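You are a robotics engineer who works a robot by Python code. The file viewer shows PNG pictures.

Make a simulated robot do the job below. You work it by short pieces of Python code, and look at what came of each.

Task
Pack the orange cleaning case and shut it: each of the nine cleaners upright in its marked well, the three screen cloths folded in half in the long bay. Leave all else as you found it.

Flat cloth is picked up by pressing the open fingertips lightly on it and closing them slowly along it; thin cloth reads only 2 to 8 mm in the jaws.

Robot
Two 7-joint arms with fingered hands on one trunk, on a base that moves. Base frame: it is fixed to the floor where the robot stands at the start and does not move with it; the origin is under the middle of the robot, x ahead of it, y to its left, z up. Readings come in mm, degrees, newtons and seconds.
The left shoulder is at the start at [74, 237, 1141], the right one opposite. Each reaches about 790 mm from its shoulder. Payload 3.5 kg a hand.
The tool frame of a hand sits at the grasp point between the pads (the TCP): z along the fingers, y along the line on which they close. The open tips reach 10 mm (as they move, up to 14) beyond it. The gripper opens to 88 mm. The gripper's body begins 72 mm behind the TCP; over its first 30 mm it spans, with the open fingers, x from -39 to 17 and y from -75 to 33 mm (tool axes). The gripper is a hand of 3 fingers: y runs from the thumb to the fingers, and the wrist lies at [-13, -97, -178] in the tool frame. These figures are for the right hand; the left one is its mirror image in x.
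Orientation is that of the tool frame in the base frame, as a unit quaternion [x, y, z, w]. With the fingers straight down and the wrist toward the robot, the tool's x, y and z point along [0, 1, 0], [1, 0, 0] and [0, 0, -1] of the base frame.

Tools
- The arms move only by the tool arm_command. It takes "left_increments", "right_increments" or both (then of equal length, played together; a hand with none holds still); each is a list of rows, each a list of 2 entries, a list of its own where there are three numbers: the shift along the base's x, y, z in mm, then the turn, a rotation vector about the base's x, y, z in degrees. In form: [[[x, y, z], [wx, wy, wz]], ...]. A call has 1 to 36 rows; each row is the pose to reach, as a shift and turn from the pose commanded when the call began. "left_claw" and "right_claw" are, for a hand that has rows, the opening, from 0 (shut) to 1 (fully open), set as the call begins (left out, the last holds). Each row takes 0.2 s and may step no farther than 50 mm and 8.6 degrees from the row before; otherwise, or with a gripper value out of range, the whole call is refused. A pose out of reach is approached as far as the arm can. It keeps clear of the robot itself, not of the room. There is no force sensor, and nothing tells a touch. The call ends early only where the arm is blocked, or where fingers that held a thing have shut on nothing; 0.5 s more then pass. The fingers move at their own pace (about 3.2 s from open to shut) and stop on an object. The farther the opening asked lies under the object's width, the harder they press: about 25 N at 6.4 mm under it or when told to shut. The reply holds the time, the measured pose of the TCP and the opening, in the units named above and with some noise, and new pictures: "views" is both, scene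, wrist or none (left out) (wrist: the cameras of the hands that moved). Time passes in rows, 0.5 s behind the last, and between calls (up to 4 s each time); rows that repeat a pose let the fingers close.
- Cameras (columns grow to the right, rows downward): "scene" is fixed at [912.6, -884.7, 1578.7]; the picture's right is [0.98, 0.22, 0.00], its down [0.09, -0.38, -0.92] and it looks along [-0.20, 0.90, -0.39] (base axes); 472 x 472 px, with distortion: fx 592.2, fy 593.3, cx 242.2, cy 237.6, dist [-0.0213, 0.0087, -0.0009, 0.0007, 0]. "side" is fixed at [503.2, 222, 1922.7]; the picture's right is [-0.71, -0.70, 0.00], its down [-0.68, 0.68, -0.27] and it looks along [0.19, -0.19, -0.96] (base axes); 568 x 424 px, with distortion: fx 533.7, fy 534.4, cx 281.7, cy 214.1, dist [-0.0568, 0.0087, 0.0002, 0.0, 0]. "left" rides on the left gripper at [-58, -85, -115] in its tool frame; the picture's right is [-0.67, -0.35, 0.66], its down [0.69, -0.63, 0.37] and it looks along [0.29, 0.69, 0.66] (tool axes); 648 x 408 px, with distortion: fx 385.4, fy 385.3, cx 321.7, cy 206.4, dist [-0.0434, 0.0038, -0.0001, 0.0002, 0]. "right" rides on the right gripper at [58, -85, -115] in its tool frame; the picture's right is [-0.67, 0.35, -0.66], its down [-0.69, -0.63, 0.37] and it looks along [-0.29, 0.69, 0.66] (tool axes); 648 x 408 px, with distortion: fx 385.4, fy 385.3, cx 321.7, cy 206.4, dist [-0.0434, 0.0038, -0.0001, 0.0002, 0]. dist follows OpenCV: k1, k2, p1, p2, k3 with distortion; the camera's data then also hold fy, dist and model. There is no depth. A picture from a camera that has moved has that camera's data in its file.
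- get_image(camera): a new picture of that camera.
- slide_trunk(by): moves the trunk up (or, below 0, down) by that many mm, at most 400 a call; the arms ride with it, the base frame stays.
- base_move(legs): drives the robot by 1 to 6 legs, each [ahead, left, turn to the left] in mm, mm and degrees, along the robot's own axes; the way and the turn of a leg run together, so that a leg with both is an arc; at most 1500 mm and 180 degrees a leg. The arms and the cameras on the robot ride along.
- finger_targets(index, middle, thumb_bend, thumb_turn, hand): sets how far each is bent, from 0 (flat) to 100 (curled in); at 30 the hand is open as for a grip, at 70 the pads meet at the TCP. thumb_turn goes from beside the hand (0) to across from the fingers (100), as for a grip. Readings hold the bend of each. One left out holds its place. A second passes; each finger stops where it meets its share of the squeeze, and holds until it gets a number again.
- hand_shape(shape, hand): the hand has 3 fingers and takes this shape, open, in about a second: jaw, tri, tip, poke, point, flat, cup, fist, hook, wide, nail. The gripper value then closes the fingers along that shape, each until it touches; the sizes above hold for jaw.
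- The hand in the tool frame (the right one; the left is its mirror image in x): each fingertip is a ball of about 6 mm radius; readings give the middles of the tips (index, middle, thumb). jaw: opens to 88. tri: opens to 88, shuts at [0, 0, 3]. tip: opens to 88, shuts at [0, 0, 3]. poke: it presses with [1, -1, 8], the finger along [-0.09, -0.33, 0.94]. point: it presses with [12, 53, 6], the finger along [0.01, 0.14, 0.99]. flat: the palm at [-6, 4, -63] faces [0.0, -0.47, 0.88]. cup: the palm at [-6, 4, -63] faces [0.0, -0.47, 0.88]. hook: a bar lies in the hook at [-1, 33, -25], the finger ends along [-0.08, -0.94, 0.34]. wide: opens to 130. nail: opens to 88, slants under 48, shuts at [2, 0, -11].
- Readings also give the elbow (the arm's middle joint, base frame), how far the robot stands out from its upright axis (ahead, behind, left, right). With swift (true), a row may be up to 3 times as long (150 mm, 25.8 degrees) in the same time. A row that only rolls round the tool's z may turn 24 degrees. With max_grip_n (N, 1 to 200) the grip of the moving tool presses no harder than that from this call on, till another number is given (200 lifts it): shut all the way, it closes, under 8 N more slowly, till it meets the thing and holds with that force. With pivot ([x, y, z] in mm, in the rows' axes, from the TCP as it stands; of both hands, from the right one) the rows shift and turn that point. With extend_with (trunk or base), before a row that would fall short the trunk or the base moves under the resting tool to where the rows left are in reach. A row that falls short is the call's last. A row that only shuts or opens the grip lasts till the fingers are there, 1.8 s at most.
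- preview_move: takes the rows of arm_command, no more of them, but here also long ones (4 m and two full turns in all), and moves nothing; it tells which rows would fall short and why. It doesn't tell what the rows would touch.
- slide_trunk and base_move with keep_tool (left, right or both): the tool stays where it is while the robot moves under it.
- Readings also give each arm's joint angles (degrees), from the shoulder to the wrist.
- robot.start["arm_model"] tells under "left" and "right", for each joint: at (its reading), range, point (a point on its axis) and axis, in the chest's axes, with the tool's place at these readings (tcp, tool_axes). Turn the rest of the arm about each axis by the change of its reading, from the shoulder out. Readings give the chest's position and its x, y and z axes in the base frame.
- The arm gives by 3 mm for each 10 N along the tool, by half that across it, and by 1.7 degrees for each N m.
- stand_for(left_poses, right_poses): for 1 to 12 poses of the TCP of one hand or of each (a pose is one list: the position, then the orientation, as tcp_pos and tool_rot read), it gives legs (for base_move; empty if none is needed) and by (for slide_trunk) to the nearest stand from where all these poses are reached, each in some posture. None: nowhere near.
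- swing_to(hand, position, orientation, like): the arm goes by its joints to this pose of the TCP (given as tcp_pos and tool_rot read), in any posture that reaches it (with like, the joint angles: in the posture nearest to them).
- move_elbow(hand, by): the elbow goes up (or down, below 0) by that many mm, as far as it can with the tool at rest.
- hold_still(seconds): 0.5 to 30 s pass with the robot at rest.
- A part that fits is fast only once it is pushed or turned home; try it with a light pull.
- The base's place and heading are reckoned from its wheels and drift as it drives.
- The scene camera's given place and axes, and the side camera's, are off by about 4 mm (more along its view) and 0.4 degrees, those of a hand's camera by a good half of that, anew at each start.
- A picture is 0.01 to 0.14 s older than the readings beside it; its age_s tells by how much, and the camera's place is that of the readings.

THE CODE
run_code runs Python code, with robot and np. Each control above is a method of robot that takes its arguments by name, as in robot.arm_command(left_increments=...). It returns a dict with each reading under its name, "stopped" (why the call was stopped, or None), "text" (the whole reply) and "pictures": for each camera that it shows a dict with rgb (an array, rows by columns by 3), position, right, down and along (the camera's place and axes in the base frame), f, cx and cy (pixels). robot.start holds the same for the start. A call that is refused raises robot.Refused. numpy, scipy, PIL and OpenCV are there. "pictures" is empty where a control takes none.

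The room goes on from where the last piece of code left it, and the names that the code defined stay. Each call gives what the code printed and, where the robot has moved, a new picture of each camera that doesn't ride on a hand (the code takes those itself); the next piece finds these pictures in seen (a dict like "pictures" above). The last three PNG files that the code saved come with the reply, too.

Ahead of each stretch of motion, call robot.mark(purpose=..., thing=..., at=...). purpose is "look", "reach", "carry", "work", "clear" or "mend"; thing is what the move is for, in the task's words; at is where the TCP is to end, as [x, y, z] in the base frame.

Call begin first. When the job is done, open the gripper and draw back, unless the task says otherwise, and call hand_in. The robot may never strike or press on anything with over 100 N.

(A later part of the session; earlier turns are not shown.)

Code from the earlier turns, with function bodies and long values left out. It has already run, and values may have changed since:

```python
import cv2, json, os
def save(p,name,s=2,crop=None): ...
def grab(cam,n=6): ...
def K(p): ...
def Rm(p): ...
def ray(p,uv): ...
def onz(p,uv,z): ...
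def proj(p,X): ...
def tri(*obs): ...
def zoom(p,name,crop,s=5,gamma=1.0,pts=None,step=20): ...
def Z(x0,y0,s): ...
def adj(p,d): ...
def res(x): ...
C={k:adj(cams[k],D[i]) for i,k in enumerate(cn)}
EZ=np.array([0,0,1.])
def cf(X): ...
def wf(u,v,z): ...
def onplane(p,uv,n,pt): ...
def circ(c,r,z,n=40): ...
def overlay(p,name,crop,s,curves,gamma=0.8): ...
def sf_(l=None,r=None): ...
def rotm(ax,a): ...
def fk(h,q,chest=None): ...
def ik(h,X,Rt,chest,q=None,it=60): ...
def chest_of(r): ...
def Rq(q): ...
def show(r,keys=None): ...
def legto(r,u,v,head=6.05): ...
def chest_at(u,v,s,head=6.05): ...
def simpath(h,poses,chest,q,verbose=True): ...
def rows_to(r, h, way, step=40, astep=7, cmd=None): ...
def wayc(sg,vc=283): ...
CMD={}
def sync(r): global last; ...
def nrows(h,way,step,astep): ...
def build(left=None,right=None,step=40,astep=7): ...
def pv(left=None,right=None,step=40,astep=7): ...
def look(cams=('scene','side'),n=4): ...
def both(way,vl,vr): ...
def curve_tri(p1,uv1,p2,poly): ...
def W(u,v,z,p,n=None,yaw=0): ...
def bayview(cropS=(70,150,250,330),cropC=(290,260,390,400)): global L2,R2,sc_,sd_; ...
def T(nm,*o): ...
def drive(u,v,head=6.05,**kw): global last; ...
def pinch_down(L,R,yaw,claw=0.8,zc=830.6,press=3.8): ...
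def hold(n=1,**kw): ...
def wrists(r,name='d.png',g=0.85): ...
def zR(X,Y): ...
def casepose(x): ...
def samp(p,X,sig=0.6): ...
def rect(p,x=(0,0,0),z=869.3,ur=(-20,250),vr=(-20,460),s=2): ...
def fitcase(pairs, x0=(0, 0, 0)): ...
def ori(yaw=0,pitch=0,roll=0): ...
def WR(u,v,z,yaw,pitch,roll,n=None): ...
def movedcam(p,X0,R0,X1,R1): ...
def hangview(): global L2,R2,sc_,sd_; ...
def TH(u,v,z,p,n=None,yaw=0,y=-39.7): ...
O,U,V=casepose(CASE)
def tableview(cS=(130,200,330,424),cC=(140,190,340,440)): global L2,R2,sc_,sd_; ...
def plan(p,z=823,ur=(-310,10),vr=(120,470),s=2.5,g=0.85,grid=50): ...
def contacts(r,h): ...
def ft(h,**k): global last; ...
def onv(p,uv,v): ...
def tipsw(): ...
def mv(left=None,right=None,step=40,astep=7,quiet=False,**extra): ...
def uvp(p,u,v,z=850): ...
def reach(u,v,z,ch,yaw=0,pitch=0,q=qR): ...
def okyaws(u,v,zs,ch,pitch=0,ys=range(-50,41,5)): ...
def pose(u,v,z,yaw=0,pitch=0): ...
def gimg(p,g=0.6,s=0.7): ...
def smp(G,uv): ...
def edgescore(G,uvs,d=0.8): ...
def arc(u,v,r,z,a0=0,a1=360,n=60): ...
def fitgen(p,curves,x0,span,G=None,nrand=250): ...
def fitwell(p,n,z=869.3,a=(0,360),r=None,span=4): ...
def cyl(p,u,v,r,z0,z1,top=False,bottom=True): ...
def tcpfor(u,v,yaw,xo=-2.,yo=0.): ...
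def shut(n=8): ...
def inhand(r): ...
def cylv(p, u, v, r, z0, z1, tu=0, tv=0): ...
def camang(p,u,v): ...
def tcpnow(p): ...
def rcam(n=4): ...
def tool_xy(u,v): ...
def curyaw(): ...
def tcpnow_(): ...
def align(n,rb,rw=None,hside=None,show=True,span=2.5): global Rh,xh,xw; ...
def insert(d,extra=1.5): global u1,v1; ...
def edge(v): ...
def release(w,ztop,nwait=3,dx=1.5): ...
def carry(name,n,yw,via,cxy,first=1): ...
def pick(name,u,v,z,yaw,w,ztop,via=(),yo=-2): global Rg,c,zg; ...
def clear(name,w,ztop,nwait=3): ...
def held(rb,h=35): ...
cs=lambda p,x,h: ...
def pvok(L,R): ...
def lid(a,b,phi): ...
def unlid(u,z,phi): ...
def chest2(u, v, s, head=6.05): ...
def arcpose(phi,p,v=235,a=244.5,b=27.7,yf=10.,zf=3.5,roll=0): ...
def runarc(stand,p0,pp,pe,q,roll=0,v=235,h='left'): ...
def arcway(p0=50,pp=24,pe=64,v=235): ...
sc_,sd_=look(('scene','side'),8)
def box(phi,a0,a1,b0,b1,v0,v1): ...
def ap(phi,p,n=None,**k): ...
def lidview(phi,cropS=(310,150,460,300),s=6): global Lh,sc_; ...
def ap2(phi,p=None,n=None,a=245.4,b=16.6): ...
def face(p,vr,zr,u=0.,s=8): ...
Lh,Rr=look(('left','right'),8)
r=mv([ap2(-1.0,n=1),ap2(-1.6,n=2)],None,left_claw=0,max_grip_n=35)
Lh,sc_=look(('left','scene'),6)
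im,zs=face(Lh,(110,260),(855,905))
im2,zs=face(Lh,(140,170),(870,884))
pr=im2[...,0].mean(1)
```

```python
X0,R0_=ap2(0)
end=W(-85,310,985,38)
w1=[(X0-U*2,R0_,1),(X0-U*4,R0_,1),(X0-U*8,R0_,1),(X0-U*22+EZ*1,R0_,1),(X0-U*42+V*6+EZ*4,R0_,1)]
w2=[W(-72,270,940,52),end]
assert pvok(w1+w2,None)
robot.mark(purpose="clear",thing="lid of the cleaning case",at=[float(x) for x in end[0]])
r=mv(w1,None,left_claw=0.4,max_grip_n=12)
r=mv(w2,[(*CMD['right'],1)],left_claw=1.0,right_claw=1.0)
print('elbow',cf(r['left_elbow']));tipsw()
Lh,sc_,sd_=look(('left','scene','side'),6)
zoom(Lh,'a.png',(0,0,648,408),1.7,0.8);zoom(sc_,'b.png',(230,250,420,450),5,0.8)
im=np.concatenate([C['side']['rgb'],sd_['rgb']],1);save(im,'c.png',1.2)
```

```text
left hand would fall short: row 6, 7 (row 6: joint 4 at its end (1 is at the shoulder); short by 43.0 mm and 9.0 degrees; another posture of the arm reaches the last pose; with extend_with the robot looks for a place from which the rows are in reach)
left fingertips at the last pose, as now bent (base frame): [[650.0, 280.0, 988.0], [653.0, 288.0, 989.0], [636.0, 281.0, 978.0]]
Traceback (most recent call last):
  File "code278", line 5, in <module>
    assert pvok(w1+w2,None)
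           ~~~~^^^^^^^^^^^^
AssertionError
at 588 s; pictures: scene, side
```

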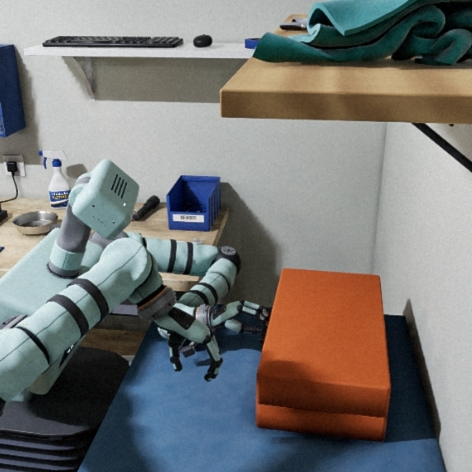

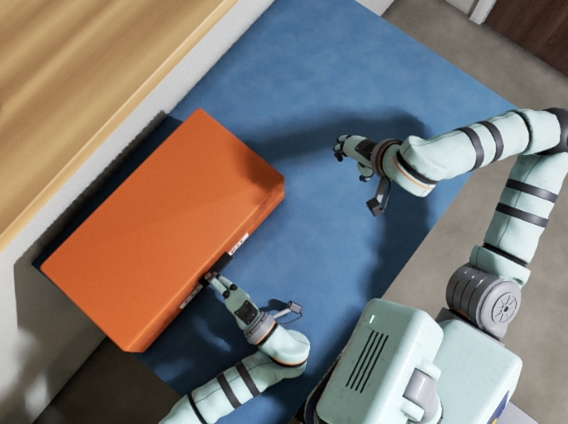

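```python
end=W(-75,235,1050,12)
w1=[(X0-U*2,R0_,1),(X0-U*4,R0_,1),(X0-U*8,R0_,1),(X0-U*20+EZ*1,R0_,1),W(-48,228,900,61,n=1)]
w2=[W(-55,225,945,46),W(-65,228,1000,28),end]
assert pvok(w1+w2,None)
robot.mark(purpose="clear",thing="lid of the cleaning case",at=[float(x) for x in end[0]])
r=mv(w1,None,left_claw=0.4,max_grip_n=12)
r=mv(w2,[(*CMD['right'],1)],left_claw=1.0,right_claw=1.0)
print('elbow',cf(r['left_elbow']));tipsw()
Lh,sc_,sd_=look(('left','scene','side'),6)
zoom(Lh,'a.png',(0,0,648,408),1.7,0.8);zoom(sc_,'b.png',(230,250,420,450),5,0.8)
im=np.concatenate([C['side']['rgb'],sd_['rgb']],1);save(im,'c.png',1.2)
```

```text
left t 589.7 at [-48.2 229.3 898.9] err [-0.2  1.3 -1.1] rot [ 0.3 -0.1  0.2] w 35.9 tips [[-4.5, 24.5, 2.8], [9.6, 24.0, 3.0], [-0.2, -23.1, 2.2]] q [  87.   40.  -72.  140.   29. -145.  136.]
left t 592.9 at [ -74.7  236.9 1049.4] err [ 0.2  1.9 -0.6] rot [0.2 0.1 0.1] w 83.5 tips [[-6.3, 49.0, 1.6], [9.4, 49.3, 2.9], [0.0, -50.3, 1.3]] q [ 130.   53.  -52.  116.  128. -139.  136.]
right t 592.9 at [-89.6 -79.7 999.5] err [ 0.3  0.3 -0.5] rot [-0.3 -0.2  0.1] w 81.9 tips [[5.2, 48.3, 3.0], [-8.5, 50.2, 4.0], [-0.2, -50.9, 0.5]] q [ 153.  102.  -91.  130. -122.  110. -147.]
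elbow [-189.6  518.  1106. ]
left [[-26.4, 230.6, 1058.0], [-25.9, 246.3, 1056.8], [-123.6, 236.8, 1037.7]]
right [[-41.1, -81.2, 996.7], [-41.1, -95.1, 995.8], [-140.1, -72.9, 998.8]]
at 594 s; pictures: scene, side, a.png, b.png, c.png
```

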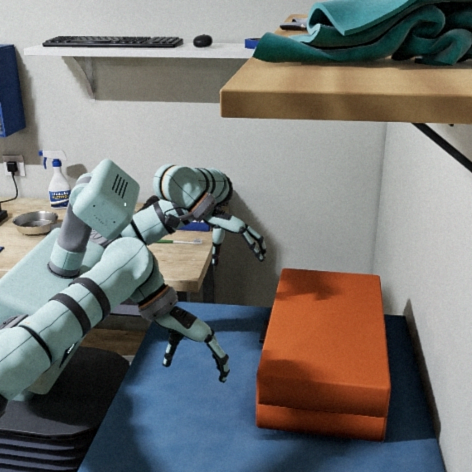

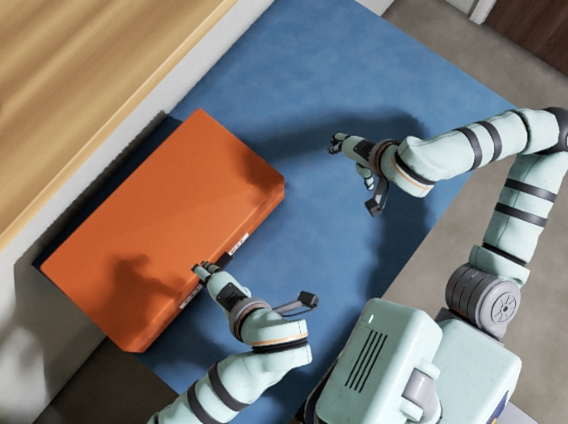

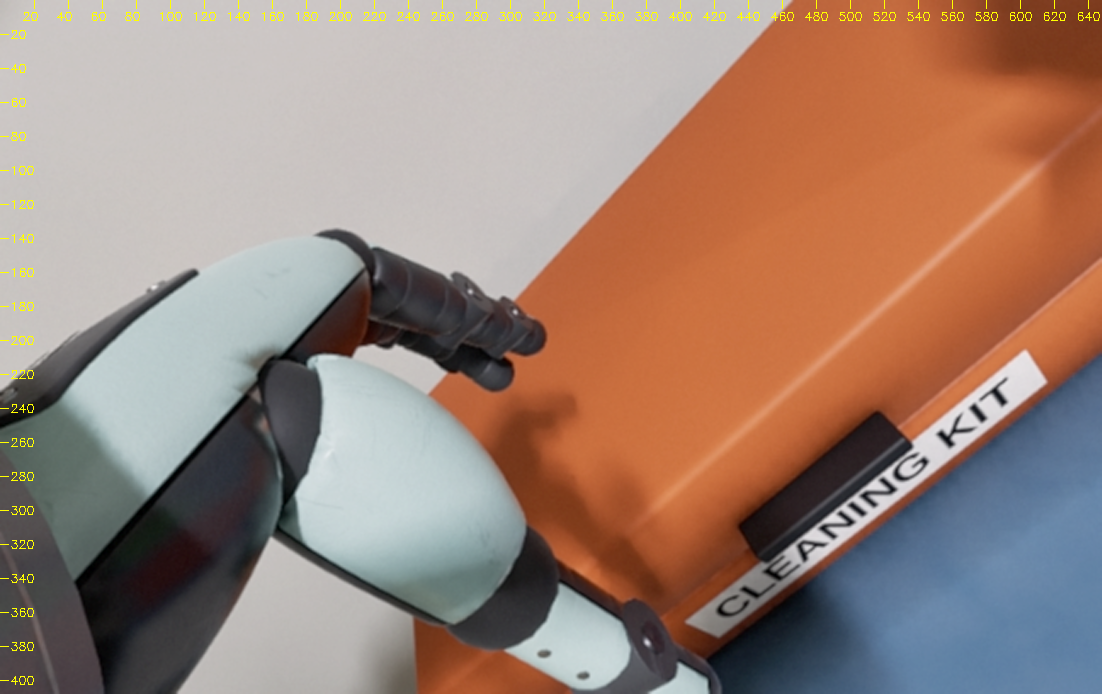

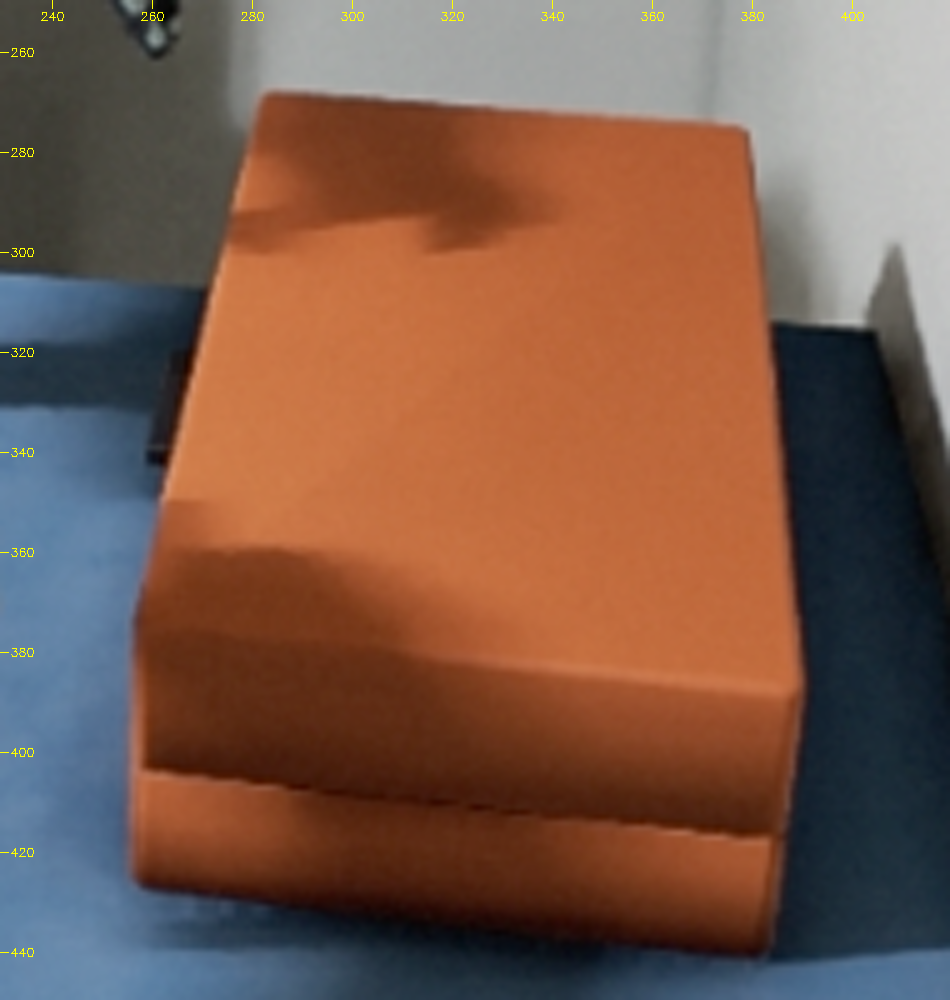

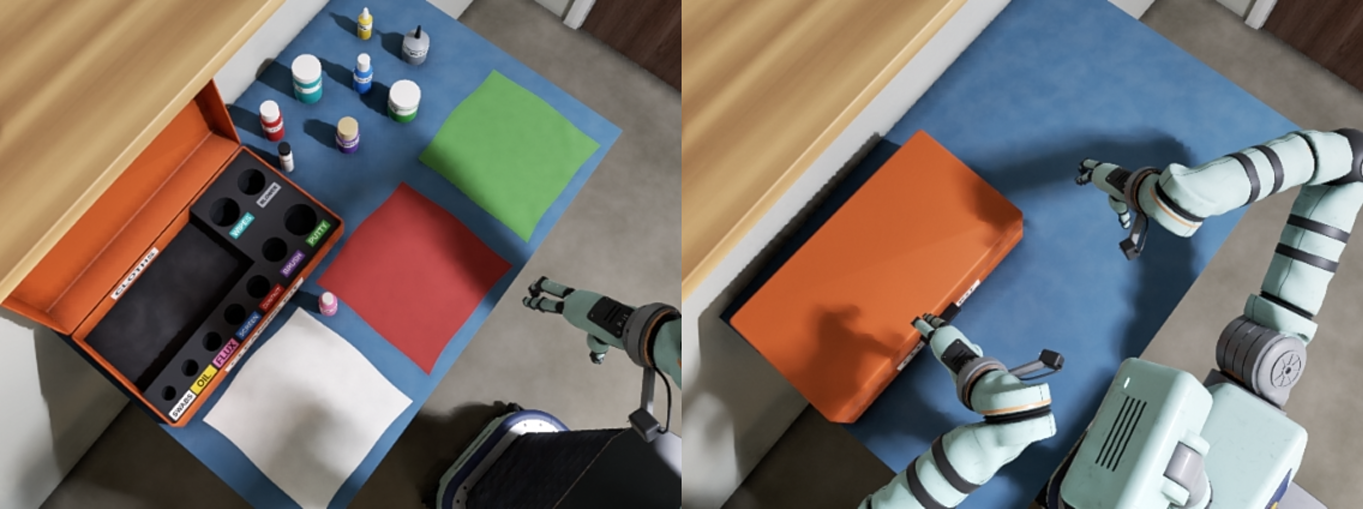

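Request:
hand_in()

```text
Handed in.
```

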